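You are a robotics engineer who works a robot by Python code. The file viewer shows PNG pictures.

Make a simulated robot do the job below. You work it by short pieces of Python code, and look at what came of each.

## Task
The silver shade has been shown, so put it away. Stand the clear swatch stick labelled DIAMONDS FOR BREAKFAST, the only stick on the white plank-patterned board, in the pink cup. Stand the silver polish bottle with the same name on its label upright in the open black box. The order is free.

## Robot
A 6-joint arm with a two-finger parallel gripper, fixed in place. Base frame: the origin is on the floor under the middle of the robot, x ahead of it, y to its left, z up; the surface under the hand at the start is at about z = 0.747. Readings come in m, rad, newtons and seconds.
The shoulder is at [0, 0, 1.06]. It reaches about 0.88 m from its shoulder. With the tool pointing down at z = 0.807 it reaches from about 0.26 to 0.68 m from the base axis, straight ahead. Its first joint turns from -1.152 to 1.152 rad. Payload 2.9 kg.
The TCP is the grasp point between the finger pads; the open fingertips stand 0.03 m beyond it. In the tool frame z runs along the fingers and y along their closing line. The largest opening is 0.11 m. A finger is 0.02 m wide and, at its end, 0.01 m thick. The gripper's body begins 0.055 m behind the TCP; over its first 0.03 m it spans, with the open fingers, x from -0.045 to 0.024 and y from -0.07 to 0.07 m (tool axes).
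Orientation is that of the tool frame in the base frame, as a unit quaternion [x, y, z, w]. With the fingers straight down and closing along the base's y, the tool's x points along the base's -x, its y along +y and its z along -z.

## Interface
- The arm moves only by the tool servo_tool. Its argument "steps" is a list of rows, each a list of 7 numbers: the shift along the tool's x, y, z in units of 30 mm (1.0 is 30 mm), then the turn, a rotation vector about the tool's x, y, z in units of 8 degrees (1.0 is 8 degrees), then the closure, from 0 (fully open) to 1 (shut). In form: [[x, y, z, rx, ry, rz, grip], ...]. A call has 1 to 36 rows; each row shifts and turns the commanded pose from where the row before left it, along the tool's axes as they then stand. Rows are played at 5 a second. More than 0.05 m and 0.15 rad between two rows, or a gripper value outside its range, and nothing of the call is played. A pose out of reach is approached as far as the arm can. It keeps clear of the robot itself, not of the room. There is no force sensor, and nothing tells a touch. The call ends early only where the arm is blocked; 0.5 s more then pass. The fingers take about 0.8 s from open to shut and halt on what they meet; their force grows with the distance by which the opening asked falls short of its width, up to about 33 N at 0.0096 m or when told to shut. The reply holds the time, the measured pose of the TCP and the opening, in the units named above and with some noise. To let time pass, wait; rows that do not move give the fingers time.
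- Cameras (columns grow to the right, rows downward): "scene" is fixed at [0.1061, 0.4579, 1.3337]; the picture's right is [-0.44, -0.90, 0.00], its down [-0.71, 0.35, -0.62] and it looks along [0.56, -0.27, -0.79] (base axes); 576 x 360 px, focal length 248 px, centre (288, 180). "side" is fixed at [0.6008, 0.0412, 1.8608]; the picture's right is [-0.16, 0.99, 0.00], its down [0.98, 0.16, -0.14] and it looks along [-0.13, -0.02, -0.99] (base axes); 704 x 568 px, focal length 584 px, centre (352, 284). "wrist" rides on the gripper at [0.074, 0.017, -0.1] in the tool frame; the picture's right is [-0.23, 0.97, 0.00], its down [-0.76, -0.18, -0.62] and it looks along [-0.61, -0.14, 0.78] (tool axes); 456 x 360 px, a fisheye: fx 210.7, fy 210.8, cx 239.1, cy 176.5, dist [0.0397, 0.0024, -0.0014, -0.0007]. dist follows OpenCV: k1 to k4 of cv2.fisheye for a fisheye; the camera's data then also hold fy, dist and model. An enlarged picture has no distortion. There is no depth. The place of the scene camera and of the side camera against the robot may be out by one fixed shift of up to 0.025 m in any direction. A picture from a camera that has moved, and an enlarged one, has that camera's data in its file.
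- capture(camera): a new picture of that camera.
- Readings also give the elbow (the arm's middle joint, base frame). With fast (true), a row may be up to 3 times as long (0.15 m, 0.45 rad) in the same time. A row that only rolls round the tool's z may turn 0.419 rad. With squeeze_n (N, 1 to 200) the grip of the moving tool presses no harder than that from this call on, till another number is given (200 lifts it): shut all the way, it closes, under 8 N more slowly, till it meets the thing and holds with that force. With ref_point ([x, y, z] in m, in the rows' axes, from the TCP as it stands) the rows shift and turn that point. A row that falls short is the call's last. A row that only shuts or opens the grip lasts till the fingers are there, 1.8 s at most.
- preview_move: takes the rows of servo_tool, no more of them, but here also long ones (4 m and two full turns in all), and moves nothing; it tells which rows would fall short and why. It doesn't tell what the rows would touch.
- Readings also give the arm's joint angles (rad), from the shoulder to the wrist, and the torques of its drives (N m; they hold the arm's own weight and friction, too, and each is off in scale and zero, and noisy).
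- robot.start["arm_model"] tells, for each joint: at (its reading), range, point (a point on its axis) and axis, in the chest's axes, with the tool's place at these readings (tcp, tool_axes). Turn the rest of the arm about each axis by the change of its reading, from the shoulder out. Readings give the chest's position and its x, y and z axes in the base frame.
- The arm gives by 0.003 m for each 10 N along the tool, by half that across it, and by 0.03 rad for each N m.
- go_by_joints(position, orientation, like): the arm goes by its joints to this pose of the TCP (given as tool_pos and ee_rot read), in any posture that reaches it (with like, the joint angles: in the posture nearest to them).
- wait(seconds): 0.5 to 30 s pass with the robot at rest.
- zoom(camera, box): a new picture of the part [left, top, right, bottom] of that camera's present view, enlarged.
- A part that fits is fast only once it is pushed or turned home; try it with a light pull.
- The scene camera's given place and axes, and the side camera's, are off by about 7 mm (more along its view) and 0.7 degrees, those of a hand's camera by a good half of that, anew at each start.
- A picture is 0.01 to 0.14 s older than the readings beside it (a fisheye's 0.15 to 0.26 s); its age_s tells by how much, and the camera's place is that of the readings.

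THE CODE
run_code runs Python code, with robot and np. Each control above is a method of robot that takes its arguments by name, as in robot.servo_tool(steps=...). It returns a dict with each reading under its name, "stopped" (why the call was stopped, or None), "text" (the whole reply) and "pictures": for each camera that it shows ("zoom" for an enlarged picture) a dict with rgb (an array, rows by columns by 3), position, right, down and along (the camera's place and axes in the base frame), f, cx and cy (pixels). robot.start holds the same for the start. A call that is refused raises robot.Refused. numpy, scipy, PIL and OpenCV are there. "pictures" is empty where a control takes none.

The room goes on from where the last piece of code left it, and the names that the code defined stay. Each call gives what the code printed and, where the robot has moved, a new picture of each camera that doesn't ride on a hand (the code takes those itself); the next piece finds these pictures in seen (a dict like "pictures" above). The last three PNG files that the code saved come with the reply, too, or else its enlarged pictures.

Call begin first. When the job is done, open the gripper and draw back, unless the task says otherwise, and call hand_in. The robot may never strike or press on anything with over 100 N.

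Request:
begin()

```text
The code runs in /workdir/runs/start0.
time: 0.0
tool_pos: [0.2389, 0.3015, 1.14]
ee_rot: [0.0, 1.0, 0.0, 0.0]
opening: 0.1101
joint angles: [-0.901, 0.14, 0.0, 1.777, -0.002, 1.225, 0.901]
joint torques: [-0.01, -8.42, -0.43, -6.28, -0.16, 0.02, -0.04]
elbow: [0.0498, 0.0656, 1.4173]
chest position: [0.0005, 0.0002, 1.0612]
chest axes: [[1.0, 0.0, 0.0], [0.0, 1.0, 0.0], [0.0, 0.0, 1.0]]
at 0 s; pictures: scene, side
```

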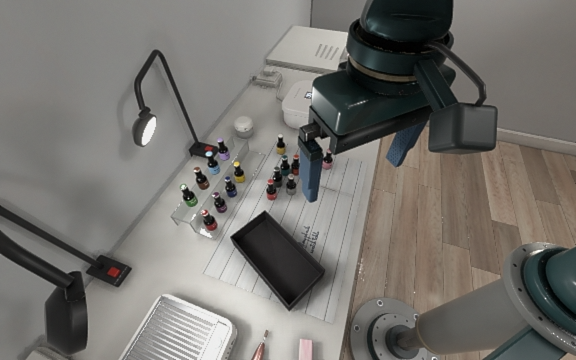

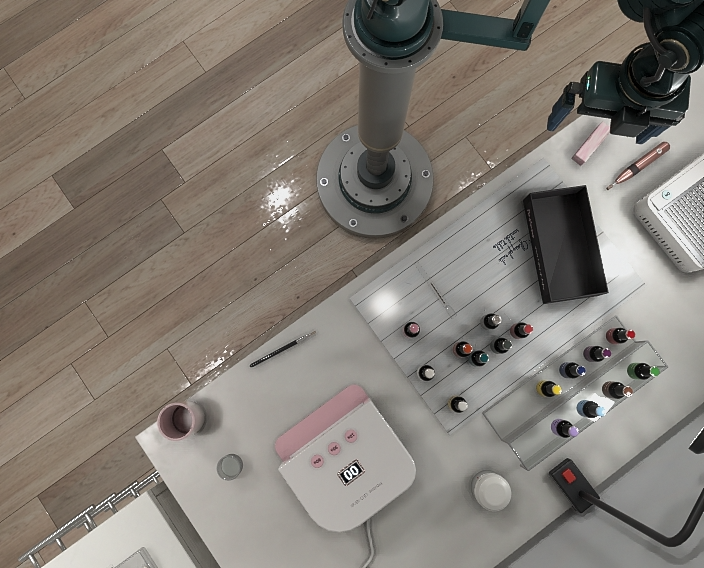

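```python
import json
print(robot.start.keys())
print(robot.start['arm_model'])
for k,v in robot.start['pictures'].items():
    print(k,{a:b for a,b in v.items() if a!='rgb'})
from PIL import Image
def save(p,name):
    Image.fromarray(np.asarray(p['rgb']).astype(np.uint8)).save(name)
r=robot.zoom(camera='side',box=[380,260,560,430]); save(r['pictures']['zoom'],'a.png')
print({a:b for a,b in r['pictures']['zoom'].items() if a!='rgb'}, r['pictures']['zoom']['rgb'].shape)
r=robot.zoom(camera='scene',box=[230,120,350,220]); save(r['pictures']['zoom'],'b.png')
r=robot.capture(camera='wrist'); save(r['pictures']['wrist'],'c.png')
print({a:b for a,b in r['pictures']['wrist'].items() if a!='rgb'})
print(r['text'])
```

```text
dict_keys(['stopped', 'text', 'time', 'tool_pos', 'ee_rot', 'opening', 'joint angles', 'joint torques', 'elbow', 'chest position', 'chest axes', 'pictures', 'arm_model'])
{'at': [-0.89989, 0.1398, 0.0, 1.77605, -0.00122, 1.22574, 0.90094], 'range': [[-1.11701, 1.11701], [-1.46608, 2.05949], [0.0, 0.0], [0.03491, 2.56563], [-1.46608, 1.46608], [-2.00713, 2.00713], [-3.00197, 3.00197]], 'point': [[0.0, 0.0, -0.119], [0.0, 0.0, 0.0], [0.0095, 0.012, 0.1091], [0.0497, 0.0626, 0.3596], [0.2034, 0.2562, 0.3016], [0.2388, 0.3009, 0.2811], [0.2388, 0.3009, 0.2151]], 'axis': [[0.0, 0.0, -1.0], [-0.7832, 0.6218, 0.0], [0.0, 0.0, 0.0], [-0.7832, 0.6218, 0.0], [-0.2103, -0.2649, -0.9411], [-0.7839, 0.6209, 0.0004], [-0.0003, 0.0002, -1.0]], 'slides': [False, False, False, False, False, False, False], 'tcp': [0.2387, 0.301, 0.0801], 'tool_axes': [[-1.0, 0.0, 0.0003], [0.0, 1.0, 0.0002], [-0.0003, 0.0002, -1.0]]}
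scene {'position': array([0.1061, 0.4579, 1.3337]), 'right': array([-0.4394, -0.8983,  0.    ]), 'down': array([-0.7062,  0.3454, -0.6181]), 'along': array([ 0.5552, -0.2716, -0.7861]), 'f': 247.8, 'cx': 288.0, 'cy': 180.0, 'age_s': 0.057}
wrist {'position': array([0.1648, 0.317 , 1.2415]), 'right': array([2.280e-01, 9.737e-01, 1.000e-04]), 'down': array([ 0.7608, -0.1782,  0.624 ]), 'along': array([ 0.6076, -0.1422, -0.7814]), 'f': 210.7, 'cx': 239.1, 'cy': 176.5, 'fy': 210.8, 'dist': array([ 0.0397,  0.0024, -0.0014, -0.0007]), 'model': 'fisheye', 'age_s': 0.241}
side {'position': array([0.6008, 0.0412, 1.8608]), 'right': array([-0.163 ,  0.9866,  0.    ]), 'down': array([ 0.9775,  0.1615, -0.1356]), 'along': array([-0.1338, -0.0221, -0.9908]), 'f': 583.7, 'cx': 352.0, 'cy': 284.0, 'age_s': 0.023}
{'position': array([0.6008, 0.0412, 1.8608]), 'right': array([-0.163 ,  0.9866,  0.    ]), 'down': array([ 0.9775,  0.1615, -0.1356]), 'along': array([-0.1338, -0.0221, -0.9908]), 'f': 1950.4, 'cx': -42.3, 'cy': 80.2, 'age_s': 0.023} (568, 704, 3)
{'position': array([0.1648, 0.317 , 1.2415]), 'right': array([2.280e-01, 9.737e-01, 1.000e-04]), 'down': array([ 0.7608, -0.1782,  0.624 ]), 'along': array([ 0.6076, -0.1422, -0.7814]), 'f': 210.7, 'cx': 239.1, 'cy': 176.5, 'fy': 210.8, 'dist': array([ 0.0397,  0.0024, -0.0014, -0.0007]), 'model': 'fisheye', 'age_s': 0.241}
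taken
at 0 s; pictures: a.png, b.png, c.png
```

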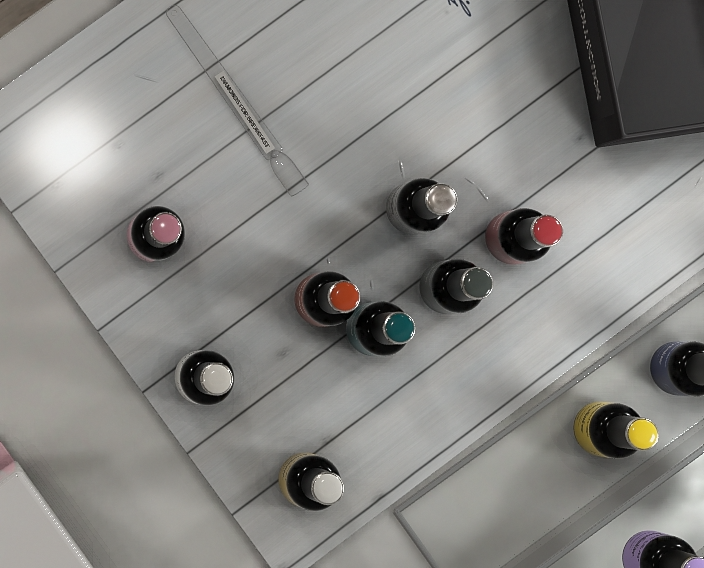

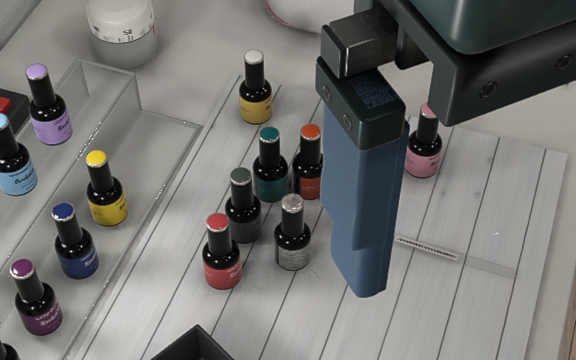

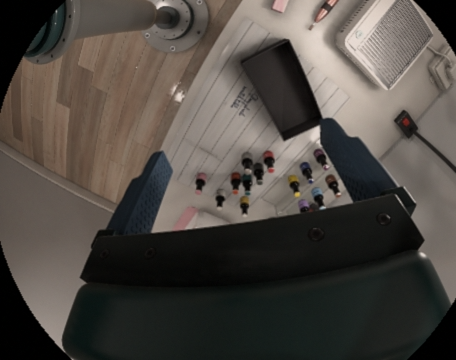

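```python
Z={}
def zoom(cam,box,name):
    r=robot.zoom(camera=cam,box=box); p=r['pictures']['zoom']; save(p,name); Z[name]=p; return p
zoom('side',[405,255,500,331],'a.png')
zoom('scene',[260,160,320,198],'b.png')
zoom('side',[130,380,260,490],'c.png')
```

```text
at 0 s; pictures: a.png, b.png, c.png
```

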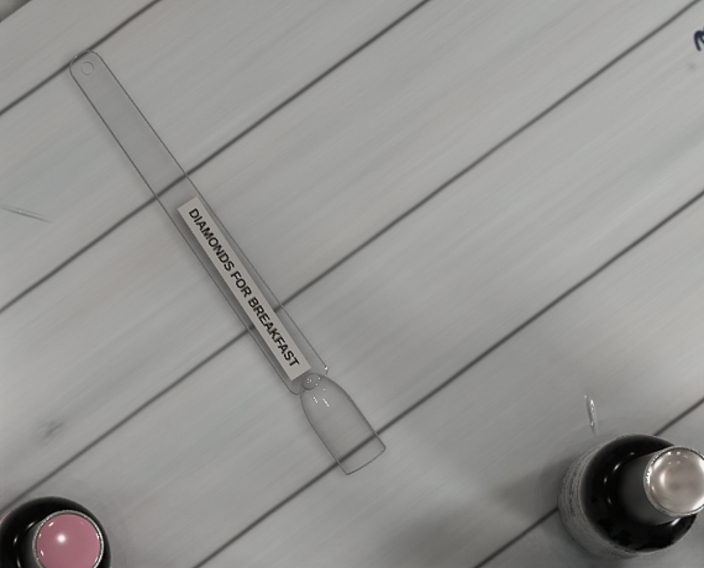

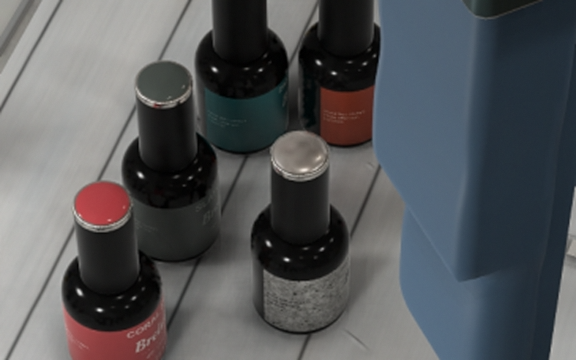

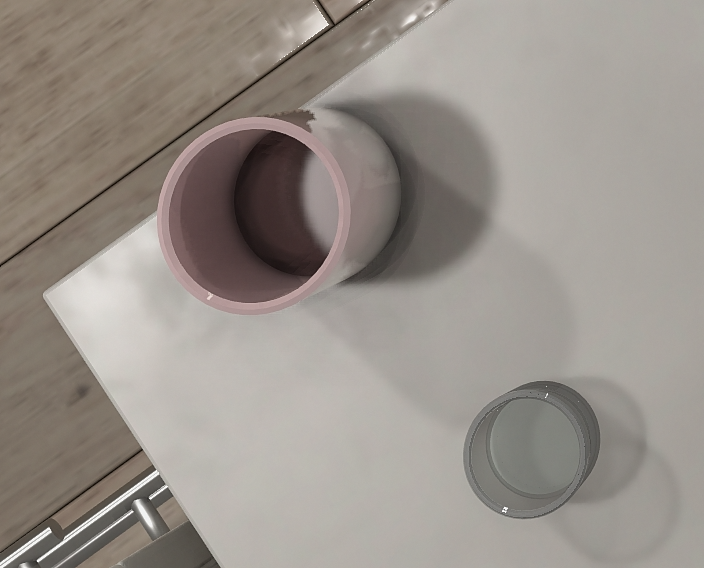

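```python
import cv2
from scipy.spatial.transform import Rotation as R
def ray(p,u,v):
    if p.get('model')=='fisheye':
        K=np.array([[p['f'],0,p['cx']],[0,p['fy'],p['cy']],[0,0,1]])
        q=cv2.fisheye.undistortPoints(np.array([[[u,v]]],float),K,np.array(p['dist'],float))[0,0]
        x,y=q
    else:
        x=(u-p['cx'])/p['f']; y=(v-p['cy'])/p['f']
    d=x*np.array(p['right'])+y*np.array(p['down'])+np.array(p['along'])
    return np.array(p['position']),d/np.linalg.norm(d)
def onz(p,u,v,z):
    o,d=ray(p,u,v); return o+d*(z-o[2])/d[2]
def proj(p,X):
    X=np.array(X)-np.array(p['position'])
    c=np.array([X@p['right'],X@p['down'],X@p['along']])
    if p.get('model')=='fisheye':
        r=np.hypot(c[0],c[1]); th=np.arctan2(r,c[2]); k=p['dist']
        td=th*(1+k[0]*th**2+k[1]*th**4+k[2]*th**6+k[3]*th**8)
        return np.array([p['cx']+p['f']*td*c[0]/r,p['cy']+p['fy']*td*c[1]/r])
    return np.array([p['cx']+p['f']*c[0]/c[2],p['cy']+p['f']*c[1]/c[2]])
def tri(*obs):
    A=np.zeros((3,3));b=np.zeros(3);rs=[]
    for p,u,v in obs:
        o,d=ray(p,u,v);M=np.eye(3)-np.outer(d,d);A+=M;b+=M@o;rs.append((o,M))
    X=np.linalg.solve(A,b)
    return X,[round(float(np.linalg.norm(M@(X-o))),4) for o,M in rs]
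np.set_printoptions(precision=4,suppress=True)
S0=robot.start['pictures']['side'];C0=robot.start['pictures']['scene']
sa,sb,sc=Z['a.png'],Z['b.png'],Z['c.png']
print('silver cap',tri((sa,679,481),(sb,299,153)))
for nm,uv in dict(hole=(87,67),top=(82,53),neck=(311,381),tip=(365,461),l1=(70,72),r1=(99,55),l2=(293,391),r2=(327,369)).items():
    print(nm,onz(sa,*uv,0.75))
print('cup rim',onz(sc,254,215,0.84),onz(sc,158,215,0.84),onz(sc,350,215,0.84),'cup base',onz(sc,310,195,0.747))
for uv in [(525,194),(585,186),(607,293),(544,303)]: print('box',onz(S0,*uv,0.79))
zoom('side',[500,170,640,320],'a.png')
zoom('scene',[210,195,350,320],'b.png')
zoom('wrist',[180,120,300,230],'c.png')
```

```text
silver cap (array([0.4777, 0.2752, 0.8261]), [0.0077, 0.0077])
hole [0.3915 0.1333 0.75  ]
top [0.388  0.1314 0.75  ]
neck [0.4632 0.2024 0.75  ]
tip [0.4814 0.219  0.75  ]
l1 [0.3935 0.1291 0.75  ]
r1 [0.3878 0.1359 0.75  ]
l2 [0.4666 0.1982 0.75  ]
r2 [0.4595 0.206  0.75  ]
cup rim [ 0.7463 -0.2397  0.84  ] [ 0.7515 -0.2711  0.84  ] [ 0.7412 -0.2083  0.84  ] cup base [ 0.7494 -0.2468  0.747 ]
box [0.2333 0.3121 0.79  ]
box [0.1993 0.4224 0.79  ]
box [0.396  0.4849 0.79  ]
box [0.4334 0.3723 0.79  ]
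at 0 s; pictures: a.png, b.png, c.png
```

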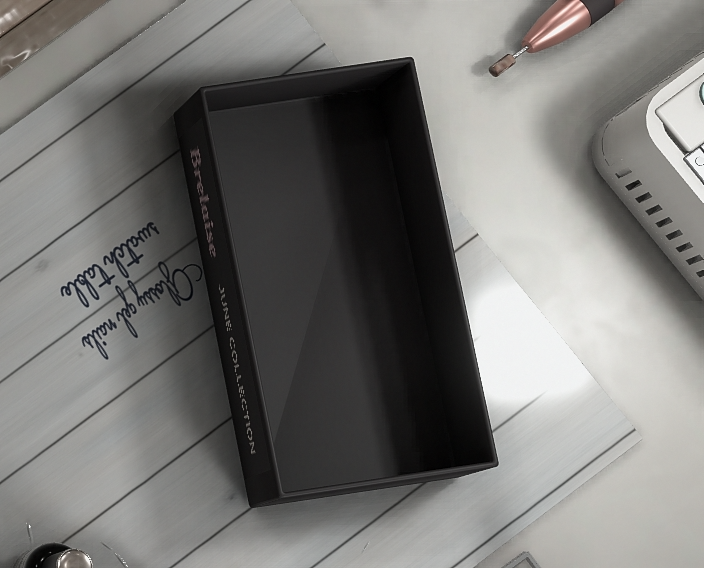

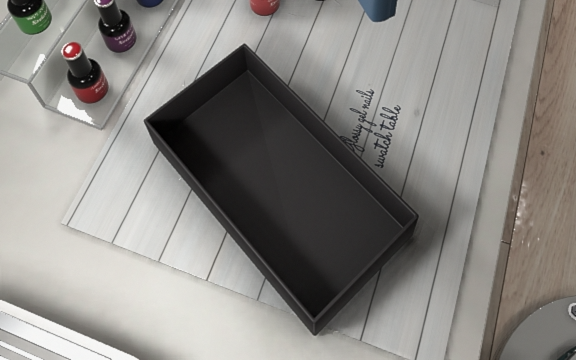

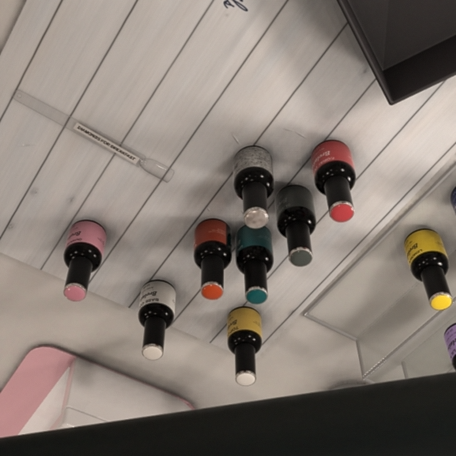

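```python
print('lamp head',tri((C0,145,127),(S0,703,438)))
print('lamp base',tri((C0,206,149),(S0,569,476)))
print('lamp elbow',tri((C0,156,52),(S0,675,542)))
print('uv lamp corners',[onz(S0,*uv,0.82) for uv in [(276,440),(357,383),(415,470),(340,532)]])
print('table edge',[onz(S0,*uv,0.747) for uv in [(137,436),(350,283),(560,130),(215,565)]])
print('glass',onz(S0,229,467,0.78))
caps=dict(pink=(415,329),white=(429,373),yel=(461,406),orange=(467,349),teal=(483,358),grey=(506,345),red=(527,329),silver=(496,320))
for k,uv in caps.items(): print(k,onz(S0,*uv,0.826))
state={'r':robot.start,'grip':0.0}
def pose(r=None):
    r=r or state['r']
    return np.array(r['tool_pos'],float),R.from_quat(r['ee_rot'])
def Rdown(yaw,pitch=0,roll=0):
    # yaw deg about base z; pitch deg: fingers swing outward; roll about tool z
    return R.from_euler('z',yaw,degrees=True)*R.from_euler('y',-pitch,degrees=True)*R.from_quat([0,1,0,0])*R.from_euler('z',roll,degrees=True)
def rows_to(p0,R0,p1,R1,grip,step=0.025,astep=6.0):
    p1=np.array(p1,float)
    dv=(R0.inv()*R1).as_rotvec()
    n=max(1,int(np.ceil(max(np.linalg.norm(p1-p0)/step,np.degrees(np.linalg.norm(dv))/astep))))
    rows=[];Rc=R0
    for i in range(n):
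        d=Rc.inv().apply((p1-p0)/n)
        rows.append(list(map(float,np.r_[d/0.03,np.degrees(dv/n)/8,grip])))
        Rc=Rc*R.from_rotvec(dv/n)
    return rows
def show(r):
    p,Q=pose(r)
    print('t',r['time'],'pos',p,'z-axis',Q.apply([0,0,1]),'y-axis',Q.apply([0,1,0]),'open',r['opening'],'stopped',r['stopped'])
    print('  q',r['joint angles'],'tau',r['joint torques'])
def move(p1,R1=None,grip=None,step=0.025,astep=6.0,quiet=False,**kw):
    p0,R0=pose()
    if R1 is None: R1=R0
    if grip is None: grip=state['grip']
    state['grip']=grip
    rows=rows_to(p0,R0,p1,R1,grip,step,astep)
    for i in range(0,len(rows),36):
        r=robot.servo_tool(steps=rows[i:i+36],**kw); state['r']=r
        if r['stopped']: print('STOP',r['text']); break
    if not quiet: show(r)
    return r
def preview(p1,R1,p0=None,R0=None):
    if p0 is None: p0,R0=pose()
    rows=rows_to(p0,R0,p1,R1,state['grip'],0.05,10)
    return robot.preview_move(steps=rows)['text']
print(Rdown(0,90).as_matrix())
print(preview([0.40,0.20,0.95],Rdown(43)))
```

```text
lamp head (array([0.6216, 0.5562, 0.9868]), [0.0067, 0.0067])
lamp base (array([0.731 , 0.4502, 0.7773]), [0.0072, 0.0072])
lamp elbow (array([0.7546, 0.4792, 1.0751]), [0.0063, 0.0063])
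uv lamp corners [array([ 0.7515, -0.0676,  0.82  ]), array([0.6322, 0.0553, 0.82  ]), array([0.7619, 0.1779, 0.82  ]), array([0.8836, 0.0672, 0.82  ])]
table edge [array([ 0.797 , -0.3316,  0.747 ]), array([0.4491, 0.0122, 0.747 ]), array([0.0762, 0.3758, 0.747 ]), array([ 0.9963, -0.1443,  0.747 ])]
glass [ 0.8173 -0.1464  0.78  ]
pink [0.5222 0.1413 0.826 ]
white [0.5944 0.1769 0.826 ]
yel [0.6415 0.2401 0.826 ]
orange [0.5421 0.2369 0.826 ]
teal [0.5531 0.2668 0.826 ]
grey [0.5239 0.3038 0.826 ]
red [0.4899 0.3369 0.826 ]
silver [0.483  0.2807 0.826 ]
[[-0.  0.  1.]
 [ 0.  1.  0.]
 [-1.  0. -0.]]
every row is in reach
at 0 s; pictures: scene, side
```

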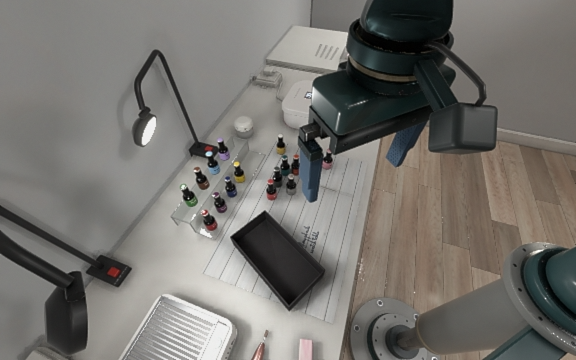

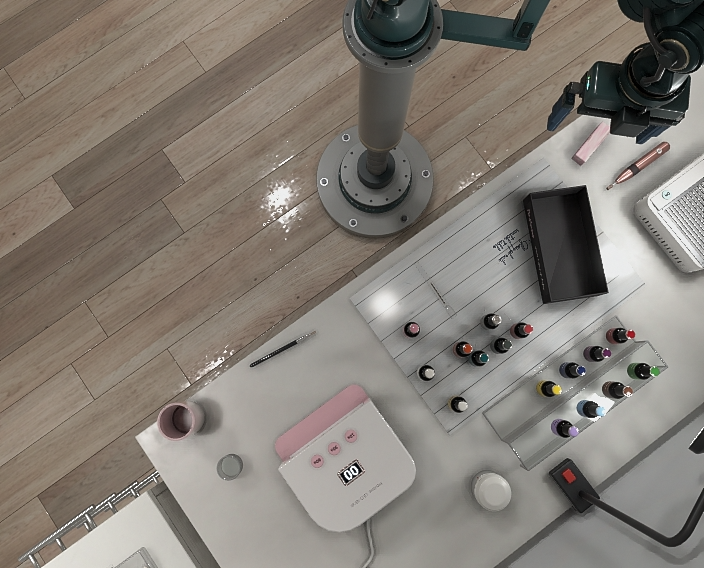

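```python
r=move([0.39,0.20,0.90],Rdown(35,8))
robot.wait(seconds=0.5)
def cap(name,cam='wrist'):
    r=robot.capture(camera=cam); p=r['pictures'][cam]; save(p,name); return p
W={}
W[1]=cap('a.png')
def zoom_at(cam,p,X,half,name):
    u,v=proj(p,X); h,w=p['rgb'].shape[:2]
    hw=half; hh=half*(h/w if cam!='wrist' else 1)
    box=[int(max(0,u-hw)),int(max(0,v-hh)),int(min(w,u+hw)),int(min(h,v+hh))]
    return zoom(cam,box,name)
W['1b']=zoom_at('wrist',W[1],[0.48,0.277,0.78],35,'b.png')
W['1s']=zoom_at('wrist',W[1],[0.435,0.175,0.75],70,'c.png')
```

```text
t 3.0 pos [0.3904 0.2016 0.8999] z-axis [ 0.1117  0.0835 -0.9902] y-axis [-0.5756  0.8177  0.004 ] open 0.1101 stopped None
  q [-0.459, 0.579, 0.0, 2.021, -0.028, 0.403, -0.141] tau [0.13, -11.76, -0.35, -3.87, -0.09, -0.06, -0.04]
at 4 s; pictures: scene, side, a.png, b.png, c.png
```

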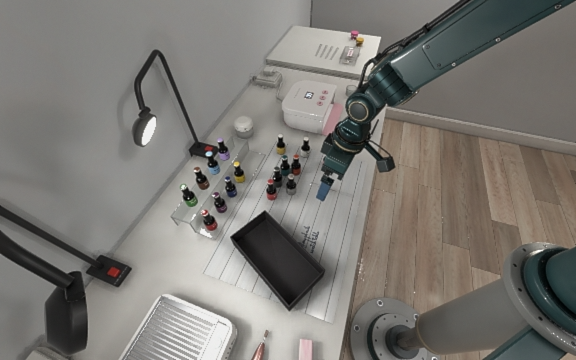

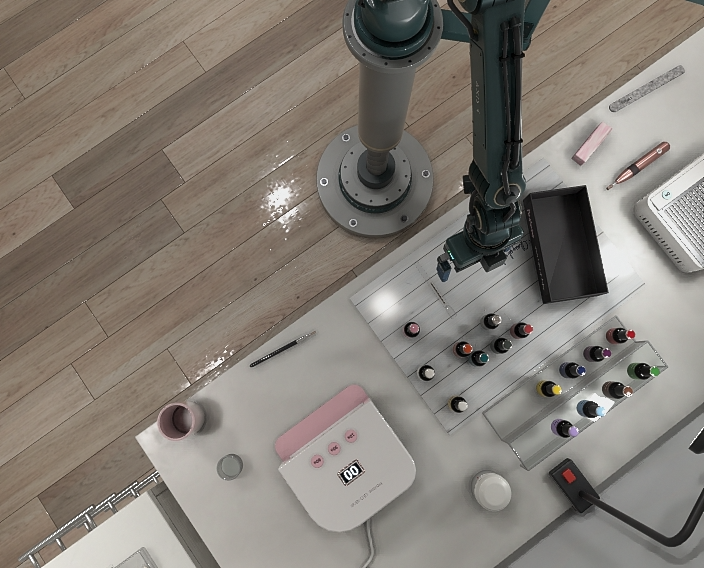

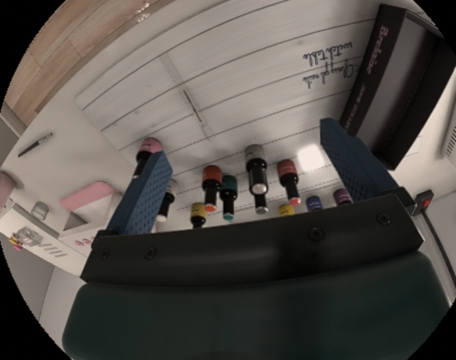

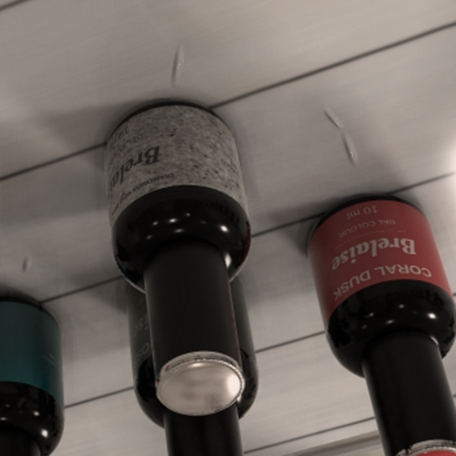

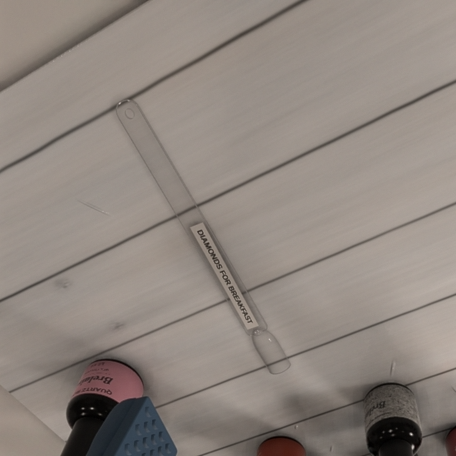

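```python
r=move([0.45,0.17,0.885],Rdown(75,12))
robot.wait(seconds=0.5)
W[2]=cap('a.png')
W['2b']=zoom_at('wrist',W[2],[0.48,0.277,0.78],28,'b.png')
Image.open('b.png').rotate(180).resize((912,912),Image.LANCZOS).save('b.png')
W['2s']=zoom_at('wrist',W[2],[0.435,0.175,0.75],70,'c.png')
```

```text
t 5.4 pos [0.4488 0.1686 0.8856] z-axis [ 0.0616  0.1977 -0.9783] y-axis [-0.9655  0.2603 -0.0082] open 0.1101 stopped None
  q [-0.258, 0.695, 0.0, 1.854, -0.199, 0.475, -0.948] tau [-0.31, -13.23, -0.4, -4.09, -0.31, -0.09, 0.06]
at 6 s; pictures: scene, side, a.png, b.png, c.png
```

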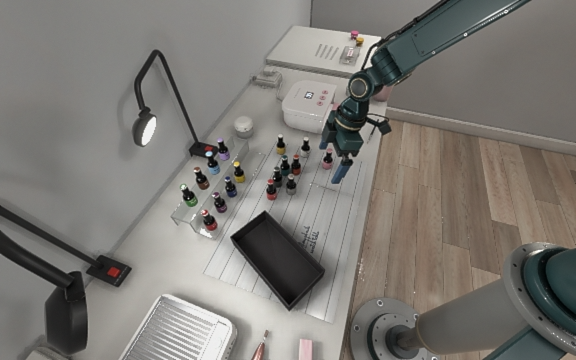

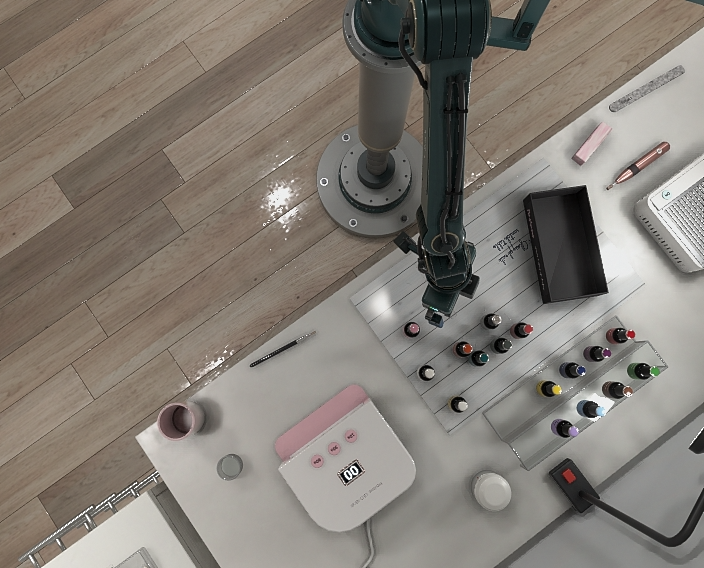

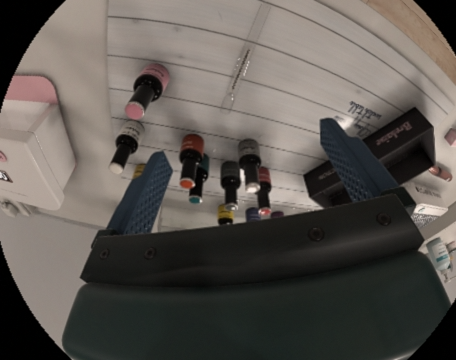

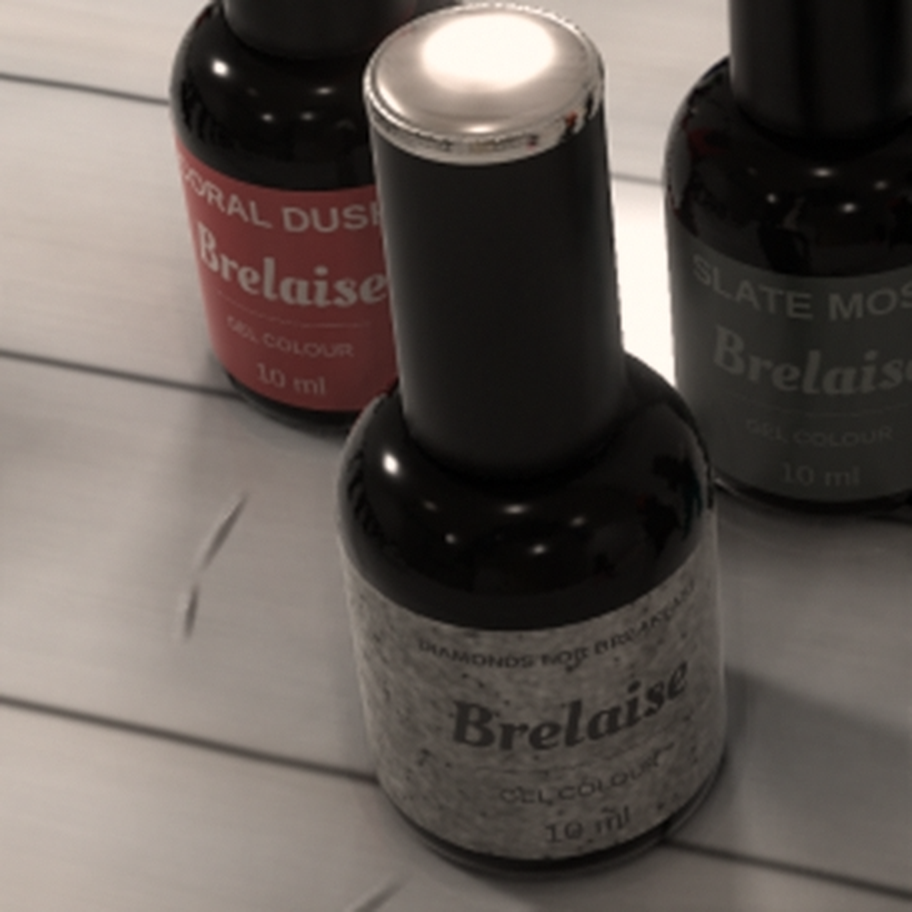

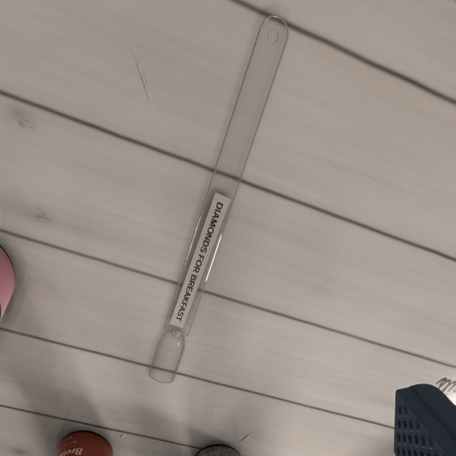

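```python
r=move([0.42,0.20,0.885],Rdown(-20,0))
robot.wait(seconds=0.5)
W[3]=cap('x.png')
W['3s']=zoom_at('wrist',W[3],[0.435,0.175,0.75],70,'a.png')
W['3b']=zoom_at('wrist',W[3],[0.48,0.277,0.79],40,'x3.png')
r=move([0.43,0.22,0.885],Rdown(-80,0))
robot.wait(seconds=0.5)
W[4]=cap('x.png')
W['4s']=zoom_at('wrist',W[4],[0.435,0.175,0.75],70,'b.png')
r=move([0.44,0.18,0.885],Rdown(-137,0))
robot.wait(seconds=0.5)
W[5]=cap('x.png')
W['5s']=zoom_at('wrist',W[5],[0.435,0.175,0.75],70,'c.png')
import os,time
for n,k in [('a.png','3s'),('b.png','4s'),('c.png','5s')]:
    Image.fromarray(W[k]['rgb']).resize((912,912),Image.LANCZOS).save(n)
```

```text
t 9.4 pos [0.4189 0.1997 0.8854] z-axis [-0.002   0.0004 -1.    ] y-axis [ 0.3466  0.938  -0.0004] open 0.1101 stopped None
  q [-0.445, 0.698, 0.0, 1.817, 0.0, 0.63, 0.798] tau [0.63, -12.7, -0.25, -4.51, -0.26, 0.1, -0.08]
t 12.4 pos [0.432  0.2203 0.8835] z-axis [-0.0056 -0.0005 -1.    ] y-axis [ 0.9849  0.1733 -0.0056] open 0.1101 stopped None
  q [-0.469, 0.737, 0.0, 1.737, -0.003, 0.674, 1.866] tau [0.25, -14.08, -0.07, -4.49, -0.17, 0.04, -0.08]
t 15.2 pos [0.4398 0.1777 0.8871] z-axis [ 0.  0. -1.] y-axis [ 0.6843 -0.7292  0.    ] open 0.1101 stopped None
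  q [-0.386, 0.71, 0.0, 1.778, 0.0, 0.651, 2.775] tau [0.04, -12.84, -0.22, -4.88, -0.17, 0.08, 0.04]
at 16 s; pictures: scene, side, a.png, b.png, c.png
```

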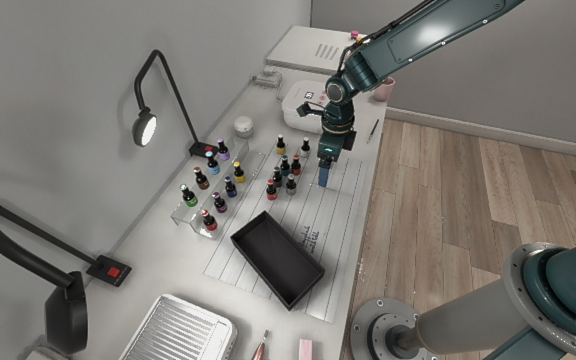

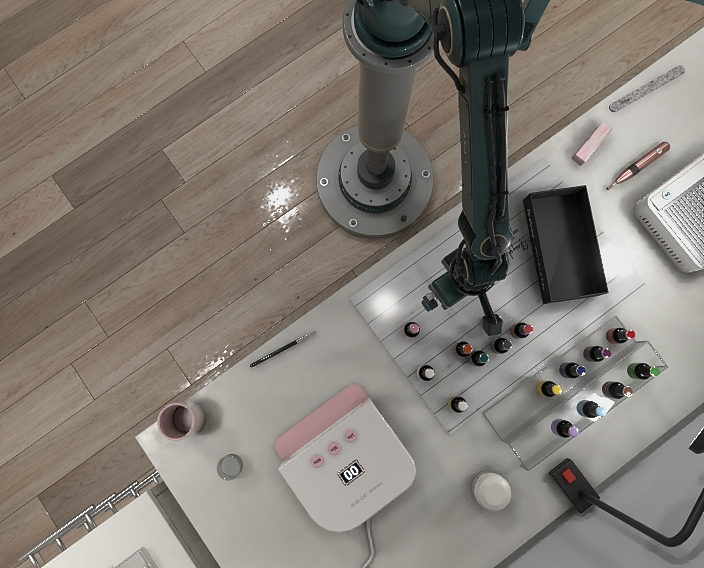

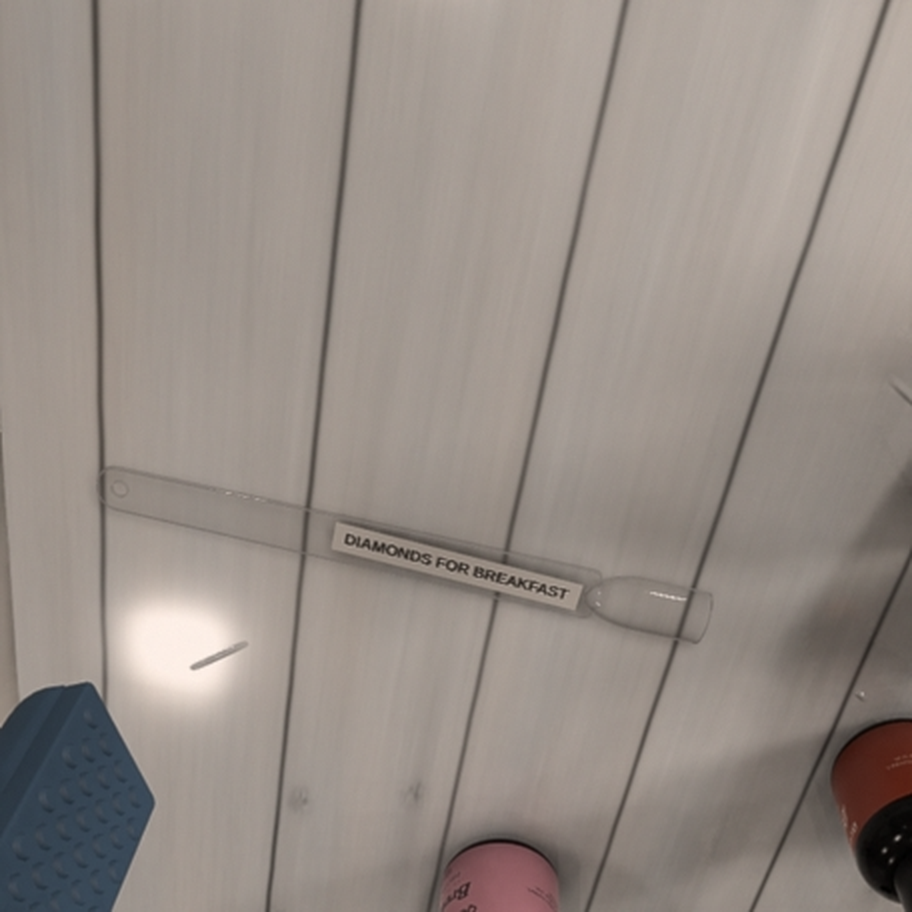

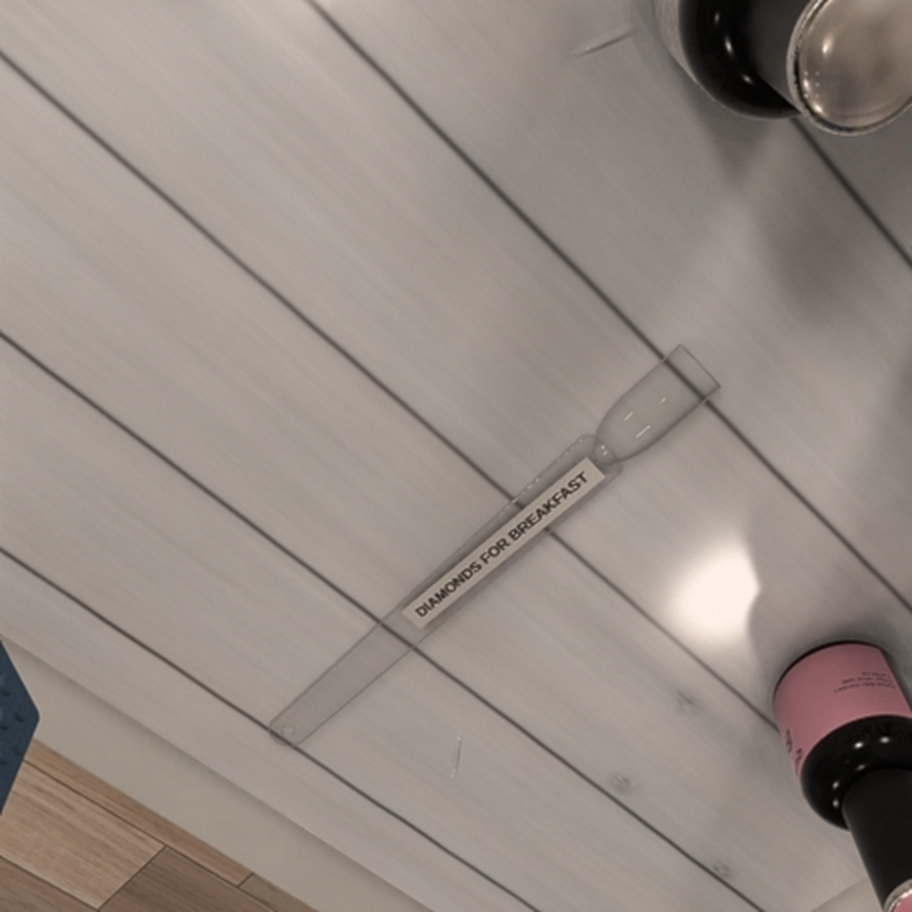

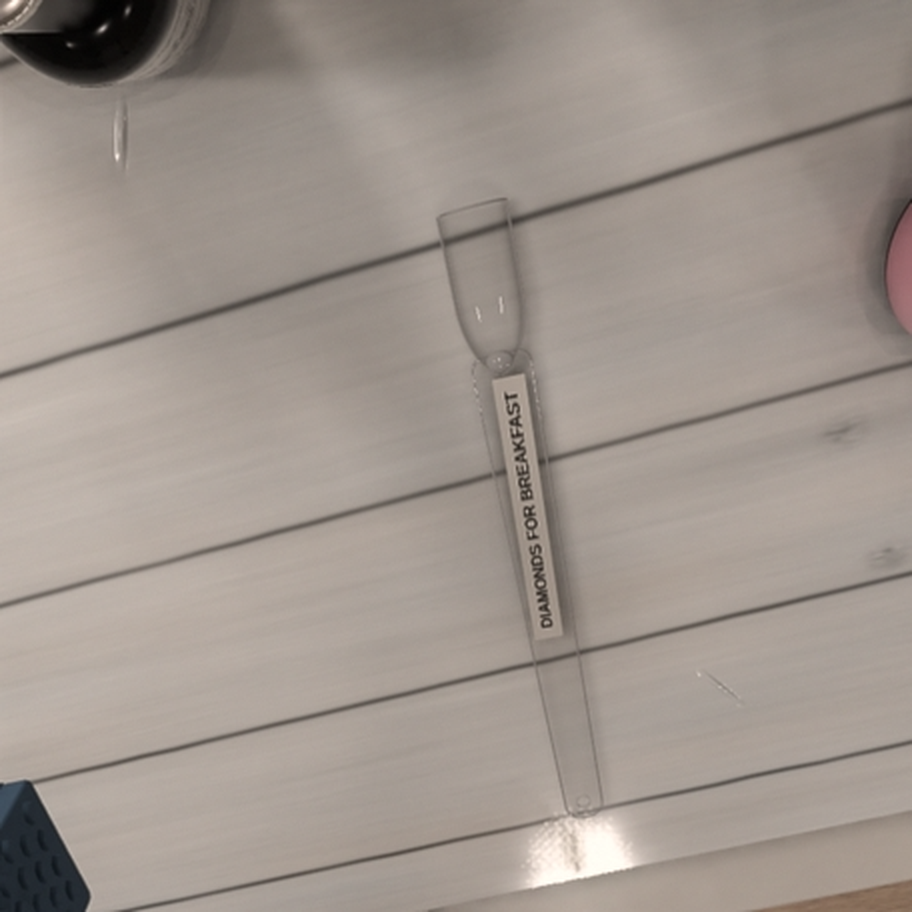

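```python
from scipy.optimize import least_squares
names=['hole','Dt','Db','Tt','Tb','nt','nb','K1','K2']
obs={'3s':np.array([(120,489),(337,522),(332,550),(584,585),(574,610),(712,593),(698,643),(299,799),(413,793)])/2,
'4s':np.array([(288,730),(402,610),(420,628),(587,457),(605,477),(681,345),(720,387),(621,783),(685,700)])/2,
'5s':np.array([(583,802),(535,640),(562,636),(493,378),(525,374),(438,216),(507,198),(886,557),(840,432)])/2,
'1s':np.array([(129,114),(203,222),(190,227),(258,325),(248,330),(290,367),(272,374),(63,284),(116,326)]),
'2s':np.array([(272,36),(230,197),(215,192),(182,327),(169,323),(172,382),(150,377),(21,117),(41,215)])}
for i,n in enumerate(names): print(n,tri(*[(W[k],*obs[k][i]) for k in obs]))
def axes(p): return np.array([p['right'],p['down'],p['along']]).T
print(axes(W[5]),axes(W['5s']),W[5]['position'],W['5s']['position'])
p0,R0=pose(robot.start); w0=robot.start['pictures']['wrist']
Rtc=R0.inv().as_matrix()@axes(w0); ttc=R0.inv().apply(w0['position']-p0); print(Rtc,ttc)
def corr(p,full,x):
    # correct picture p (full = the unzoomed picture from the same pose) by mount error x in the tool frame
    Rt=axes(full)@Rtc.T
    D=Rt@R.from_rotvec(x[3:6]).as_matrix()@Rt.T
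    q=dict(p); q['position']=np.array(p['position'])+Rt@x[:3]
    for k in ['right','down','along']: q[k]=D@np.array(p[k])
    return q
def res(x):
    out=[]
    X=x[6:6+27].reshape(-1,3); E=x[33:].reshape(-1,6)
    for j,k in enumerate(obs):
        q=corr(W[k],W[int(k[0])],x[:6]+E[j])
        for i in range(9): out+=list((proj(q,X[i])-obs[k][i])/(1.0 if i<7 else 2))
    out+=list(x[:3]/0.003)+list(x[3:6]/0.005)+list((E[:,:3]/0.0004).ravel())+list((E[:,3:]/0.001).ravel())
    return np.array(out)
x0=np.r_[np.zeros(6),np.array([tri(*[(W[k],*obs[k][i]) for k in obs])[0] for i in range(9)]).ravel(),np.zeros(30)]
s=least_squares(res,x0,x_scale=0.001)
print(s.x[:6],np.sqrt(np.mean(s.fun**2)))
print(s.x[6:33].reshape(-1,3)); print(s.x[33:].reshape(-1,6))
print(np.sqrt(np.diag(np.linalg.inv(s.jac.T@s.jac)))[:12])
CAL=s.x[:6].copy(); XS=dict(zip(names,s.x[6:33].reshape(-1,3)))
```

```text
hole (array([0.3906, 0.1156, 0.7509]), [0.0014, 0.0016, 0.0016, 0.0004, 0.0022])
Dt (array([0.4207, 0.1488, 0.751 ]), [0.0013, 0.0018, 0.0017, 0.0002, 0.0023])
Db (array([0.4247, 0.1442, 0.7517]), [0.0013, 0.0017, 0.0016, 0.0004, 0.0021])
Tt (array([0.4618, 0.1846, 0.7508]), [0.0015, 0.0017, 0.0016, 0.0006, 0.0023])
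Tb (array([0.4657, 0.18  , 0.7515]), [0.0013, 0.0016, 0.0018, 0.0, 0.002])
nt (array([0.4797, 0.2073, 0.7511]), [0.0018, 0.0014, 0.0019, 0.0007, 0.0018])
nb (array([0.4879, 0.1988, 0.7518]), [0.0016, 0.0015, 0.0027, 0.0003, 0.0022])
K1 (array([0.4736, 0.0935, 0.7493]), [0.0012, 0.0016, 0.0015, 0.0003, 0.0021])
K2 (array([0.4878, 0.119 , 0.7494]), [0.0009, 0.0015, 0.0013, 0.001, 0.0024])
[[ 0.5014 -0.6773 -0.5384]
 [-0.8653 -0.3927 -0.3117]
 [-0.0002  0.6222 -0.7829]] [[ 0.5014 -0.6773 -0.5384]
 [-0.8653 -0.3927 -0.3117]
 [-0.0002  0.6222 -0.7829]] [0.5054 0.2162 0.9885] [0.5054 0.2162 0.9885]
[[-0.228  -0.7608 -0.6076]
 [ 0.9737 -0.1782 -0.1422]
 [-0.0001 -0.624   0.7814]] [ 0.0741  0.0155 -0.1015]
[-0.0011 -0.0026 -0.0013 -0.0033 -0.0018  0.0006] 0.4476926559079398
[[0.391  0.1162 0.7563]
 [0.4205 0.1488 0.7563]
 [0.4245 0.1444 0.7571]
 [0.461  0.1841 0.7562]
 [0.4648 0.1795 0.7569]
 [0.4786 0.2063 0.7564]
 [0.4868 0.1978 0.7572]
 [0.4724 0.0944 0.7549]
 [0.4864 0.1195 0.755 ]]
[[-0.0003 -0.0003 -0.0002  0.0003 -0.0006  0.0002]
 [-0.0001 -0.0003 -0.0001  0.0004 -0.0002  0.0003]
 [ 0.0003 -0.      0.0001 -0.      0.0005 -0.0003]
 [-0.0002  0.0005  0.0002 -0.0008 -0.0001 -0.0003]
 [ 0.0003  0.      0.     -0.      0.0004  0.0001]]
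[0.0013 0.0009 0.0025 0.0036 0.0035 0.0045 0.0006 0.0008 0.0031 0.0004
 0.0005 0.0031]
at 16 s; pictures: none, as the robot has not moved
```

```python
for i in range(6):
    r=robot.capture(camera='wrist'); print(r.keys() if i==0 else '', r['pictures']['wrist']['position'])
for i in range(4):
    r=robot.wait(seconds=0.5); print(r['tool_pos'],r['ee_rot'],r['joint angles'],r['joint torques'])
state['r']=r
print(tri((corr(W['1b'],W[1],CAL),200,383),(corr(W['2b'],W[2],CAL),214,419)))
W['5b']=zoom_at('wrist',W[5],[0.48,0.265,0.81],45,'a.png')
Image.fromarray(W['3b']['rgb']).save('b.png')
```

```text
dict_keys(['stopped', 'text', 'taken', 'pictures']) [0.5054 0.2162 0.9885]
 [0.5054 0.2162 0.9885]
 [0.5054 0.2162 0.9885]
 [0.5054 0.2162 0.9885]
 [0.5054 0.2162 0.9885]
 [0.5054 0.2162 0.9885]
[0.44, 0.1779, 0.8869] [0.93, 0.368, 0.0, 0.0] [-0.386, 0.712, 0.0, 1.777, 0.0, 0.653, 2.773] [0.29, -13.41, -0.38, -4.83, -0.14, 0.06, 0.0]
[0.44, 0.1779, 0.8869] [0.93, 0.368, 0.0, 0.0] [-0.386, 0.712, 0.0, 1.777, 0.0, 0.653, 2.773] [0.24, -13.28, -0.2, -4.54, -0.14, 0.06, 0.0]
[0.44, 0.1779, 0.8869] [0.93, 0.368, 0.0, 0.0] [-0.386, 0.712, 0.0, 1.777, 0.0, 0.653, 2.773] [0.14, -13.4, -0.62, -4.8, -0.14, 0.07, -0.01]
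[0.44, 0.1779, 0.8869] [0.93, 0.368, 0.0, 0.0] [-0.386, 0.712, 0.0, 1.777, 0.0, 0.653, 2.773] [0.07, -13.52, -0.26, -4.33, -0.16, 0.01, -0.03]
(array([0.4832, 0.2649, 0.8274]), [0.0005, 0.0005])
at 18 s; pictures: scene, side, a.png, b.png
```

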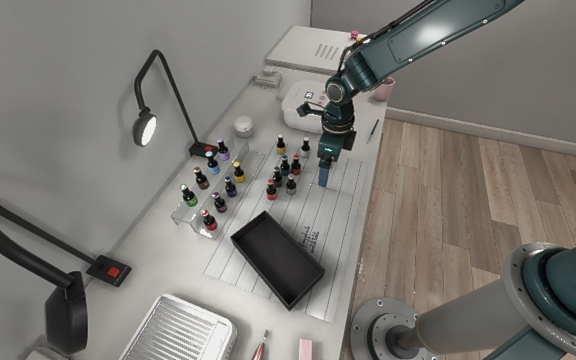

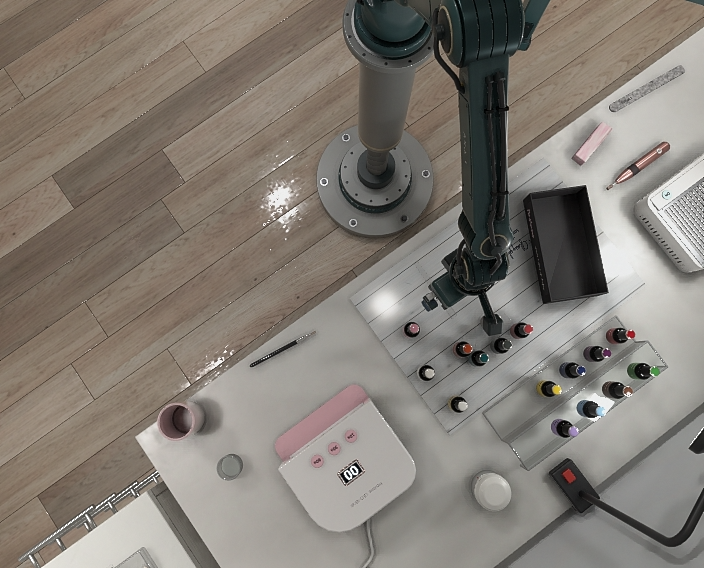

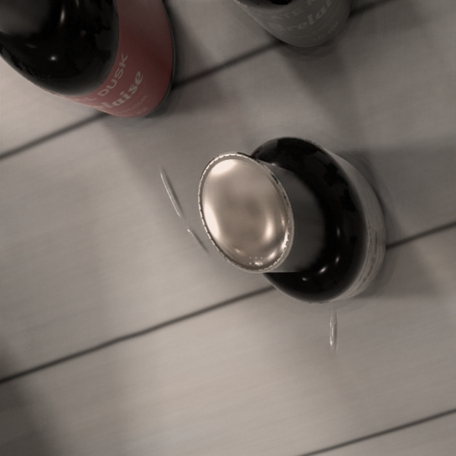

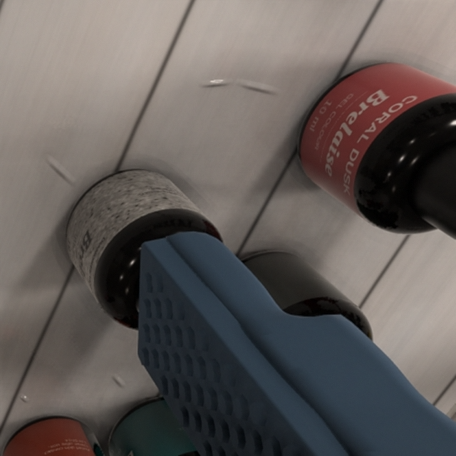

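```python
capX,e=tri((corr(W['1b'],W[1],CAL),200,383),(corr(W['2b'],W[2],CAL),214,419),(corr(W['5b'],W[5],CAL),244,211));print(capX,e)
r=move([0.45,0.21,0.90],Rdown(-50,0),quiet=True,astep=7.5)
r=move([capX[0],capX[1],0.885],Rdown(35,0),grip=0.55,astep=7.5)
robot.wait(seconds=0.5)
W[6]=cap('a.png')
W['6b']=zoom_at('wrist',W[6],[capX[0],capX[1],0.835],60,'b.png')
print(proj(corr(W['6b'],W[6],CAL),capX))
zoom('scene',[245,130,345,210],'c.png')
```

```text
[0.4836 0.266  0.8267] [0.001, 0.0003, 0.0009]
t 23.3 pos [0.4812 0.2647 0.8859] z-axis [-0.0013 -0.0025 -1.    ] y-axis [-0.5739  0.8189 -0.0013] open 0.0491 stopped None
  q [-0.503, 0.869, 0.0, 1.436, 0.0, 0.838, -0.11] tau [-0.09, -15.16, -0.47, -5.35, -0.14, 0.01, -0.01]
[237.7959 221.8964]
at 24 s; pictures: scene, side, a.png, b.png, c.png
```

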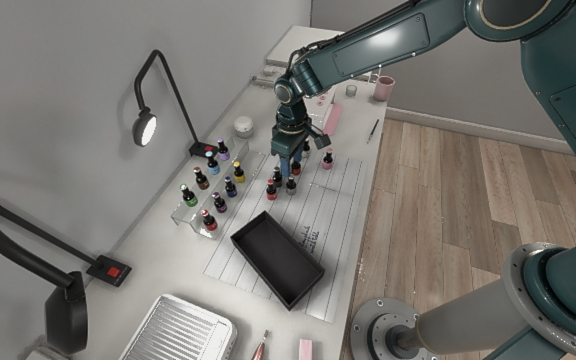

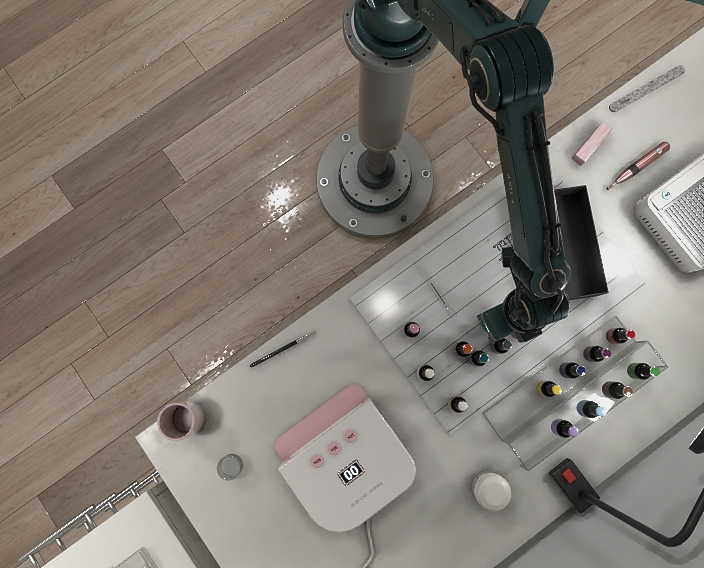

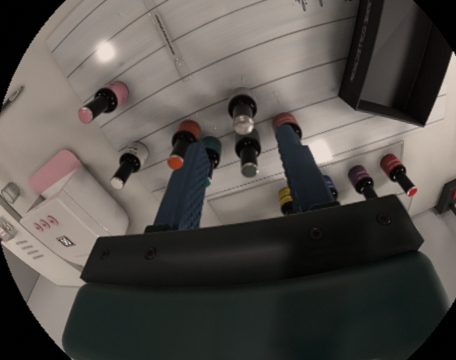

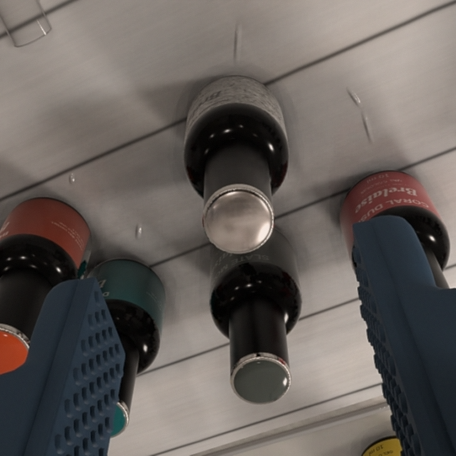

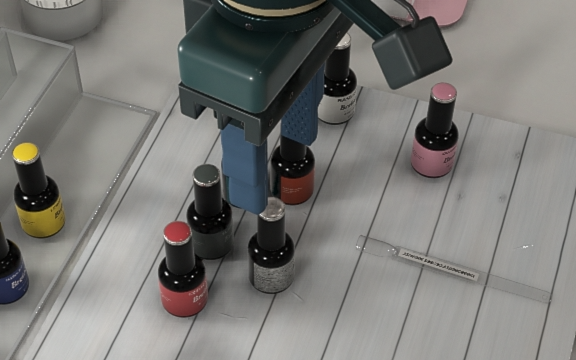

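```python
p,Q=pose(); q=corr(W['6b'],W[6],CAL)
for y in (-0.0245,0.0245):
    for x in (0.01,-0.01): print(x,y,proj(q,p+Q.apply([x,y,0.03])))
r=move([capX[0],capX[1],0.831],Rdown(35,0),step=0.012)
robot.wait(seconds=0.5)
W[7]=cap('a.png')
W['7b']=zoom_at('wrist',W[7],[capX[0],capX[1],0.81],65,'b.png')
zoom('scene',[255,150,325,205],'c.png')
```

```text
0.01 -0.0245 [108.9104 252.6354]
-0.01 -0.0245 [138.9553 333.5885]
0.01 0.0245 [352.0456 198.8014]
-0.01 0.0245 [363.8039 287.8169]
t 25.2 pos [0.4867 0.2658 0.831 ] z-axis [-0.0013 -0.0025 -1.    ] y-axis [-0.5708  0.8211 -0.0013] open 0.0491 stopped None
  q [-0.499, 0.976, 0.0, 1.419, 0.0, 0.747, -0.108] tau [0.43, -15.38, -0.39, -4.86, -0.13, -0.01, -0.07]
at 26 s; pictures: scene, side, a.png, b.png, c.png
```

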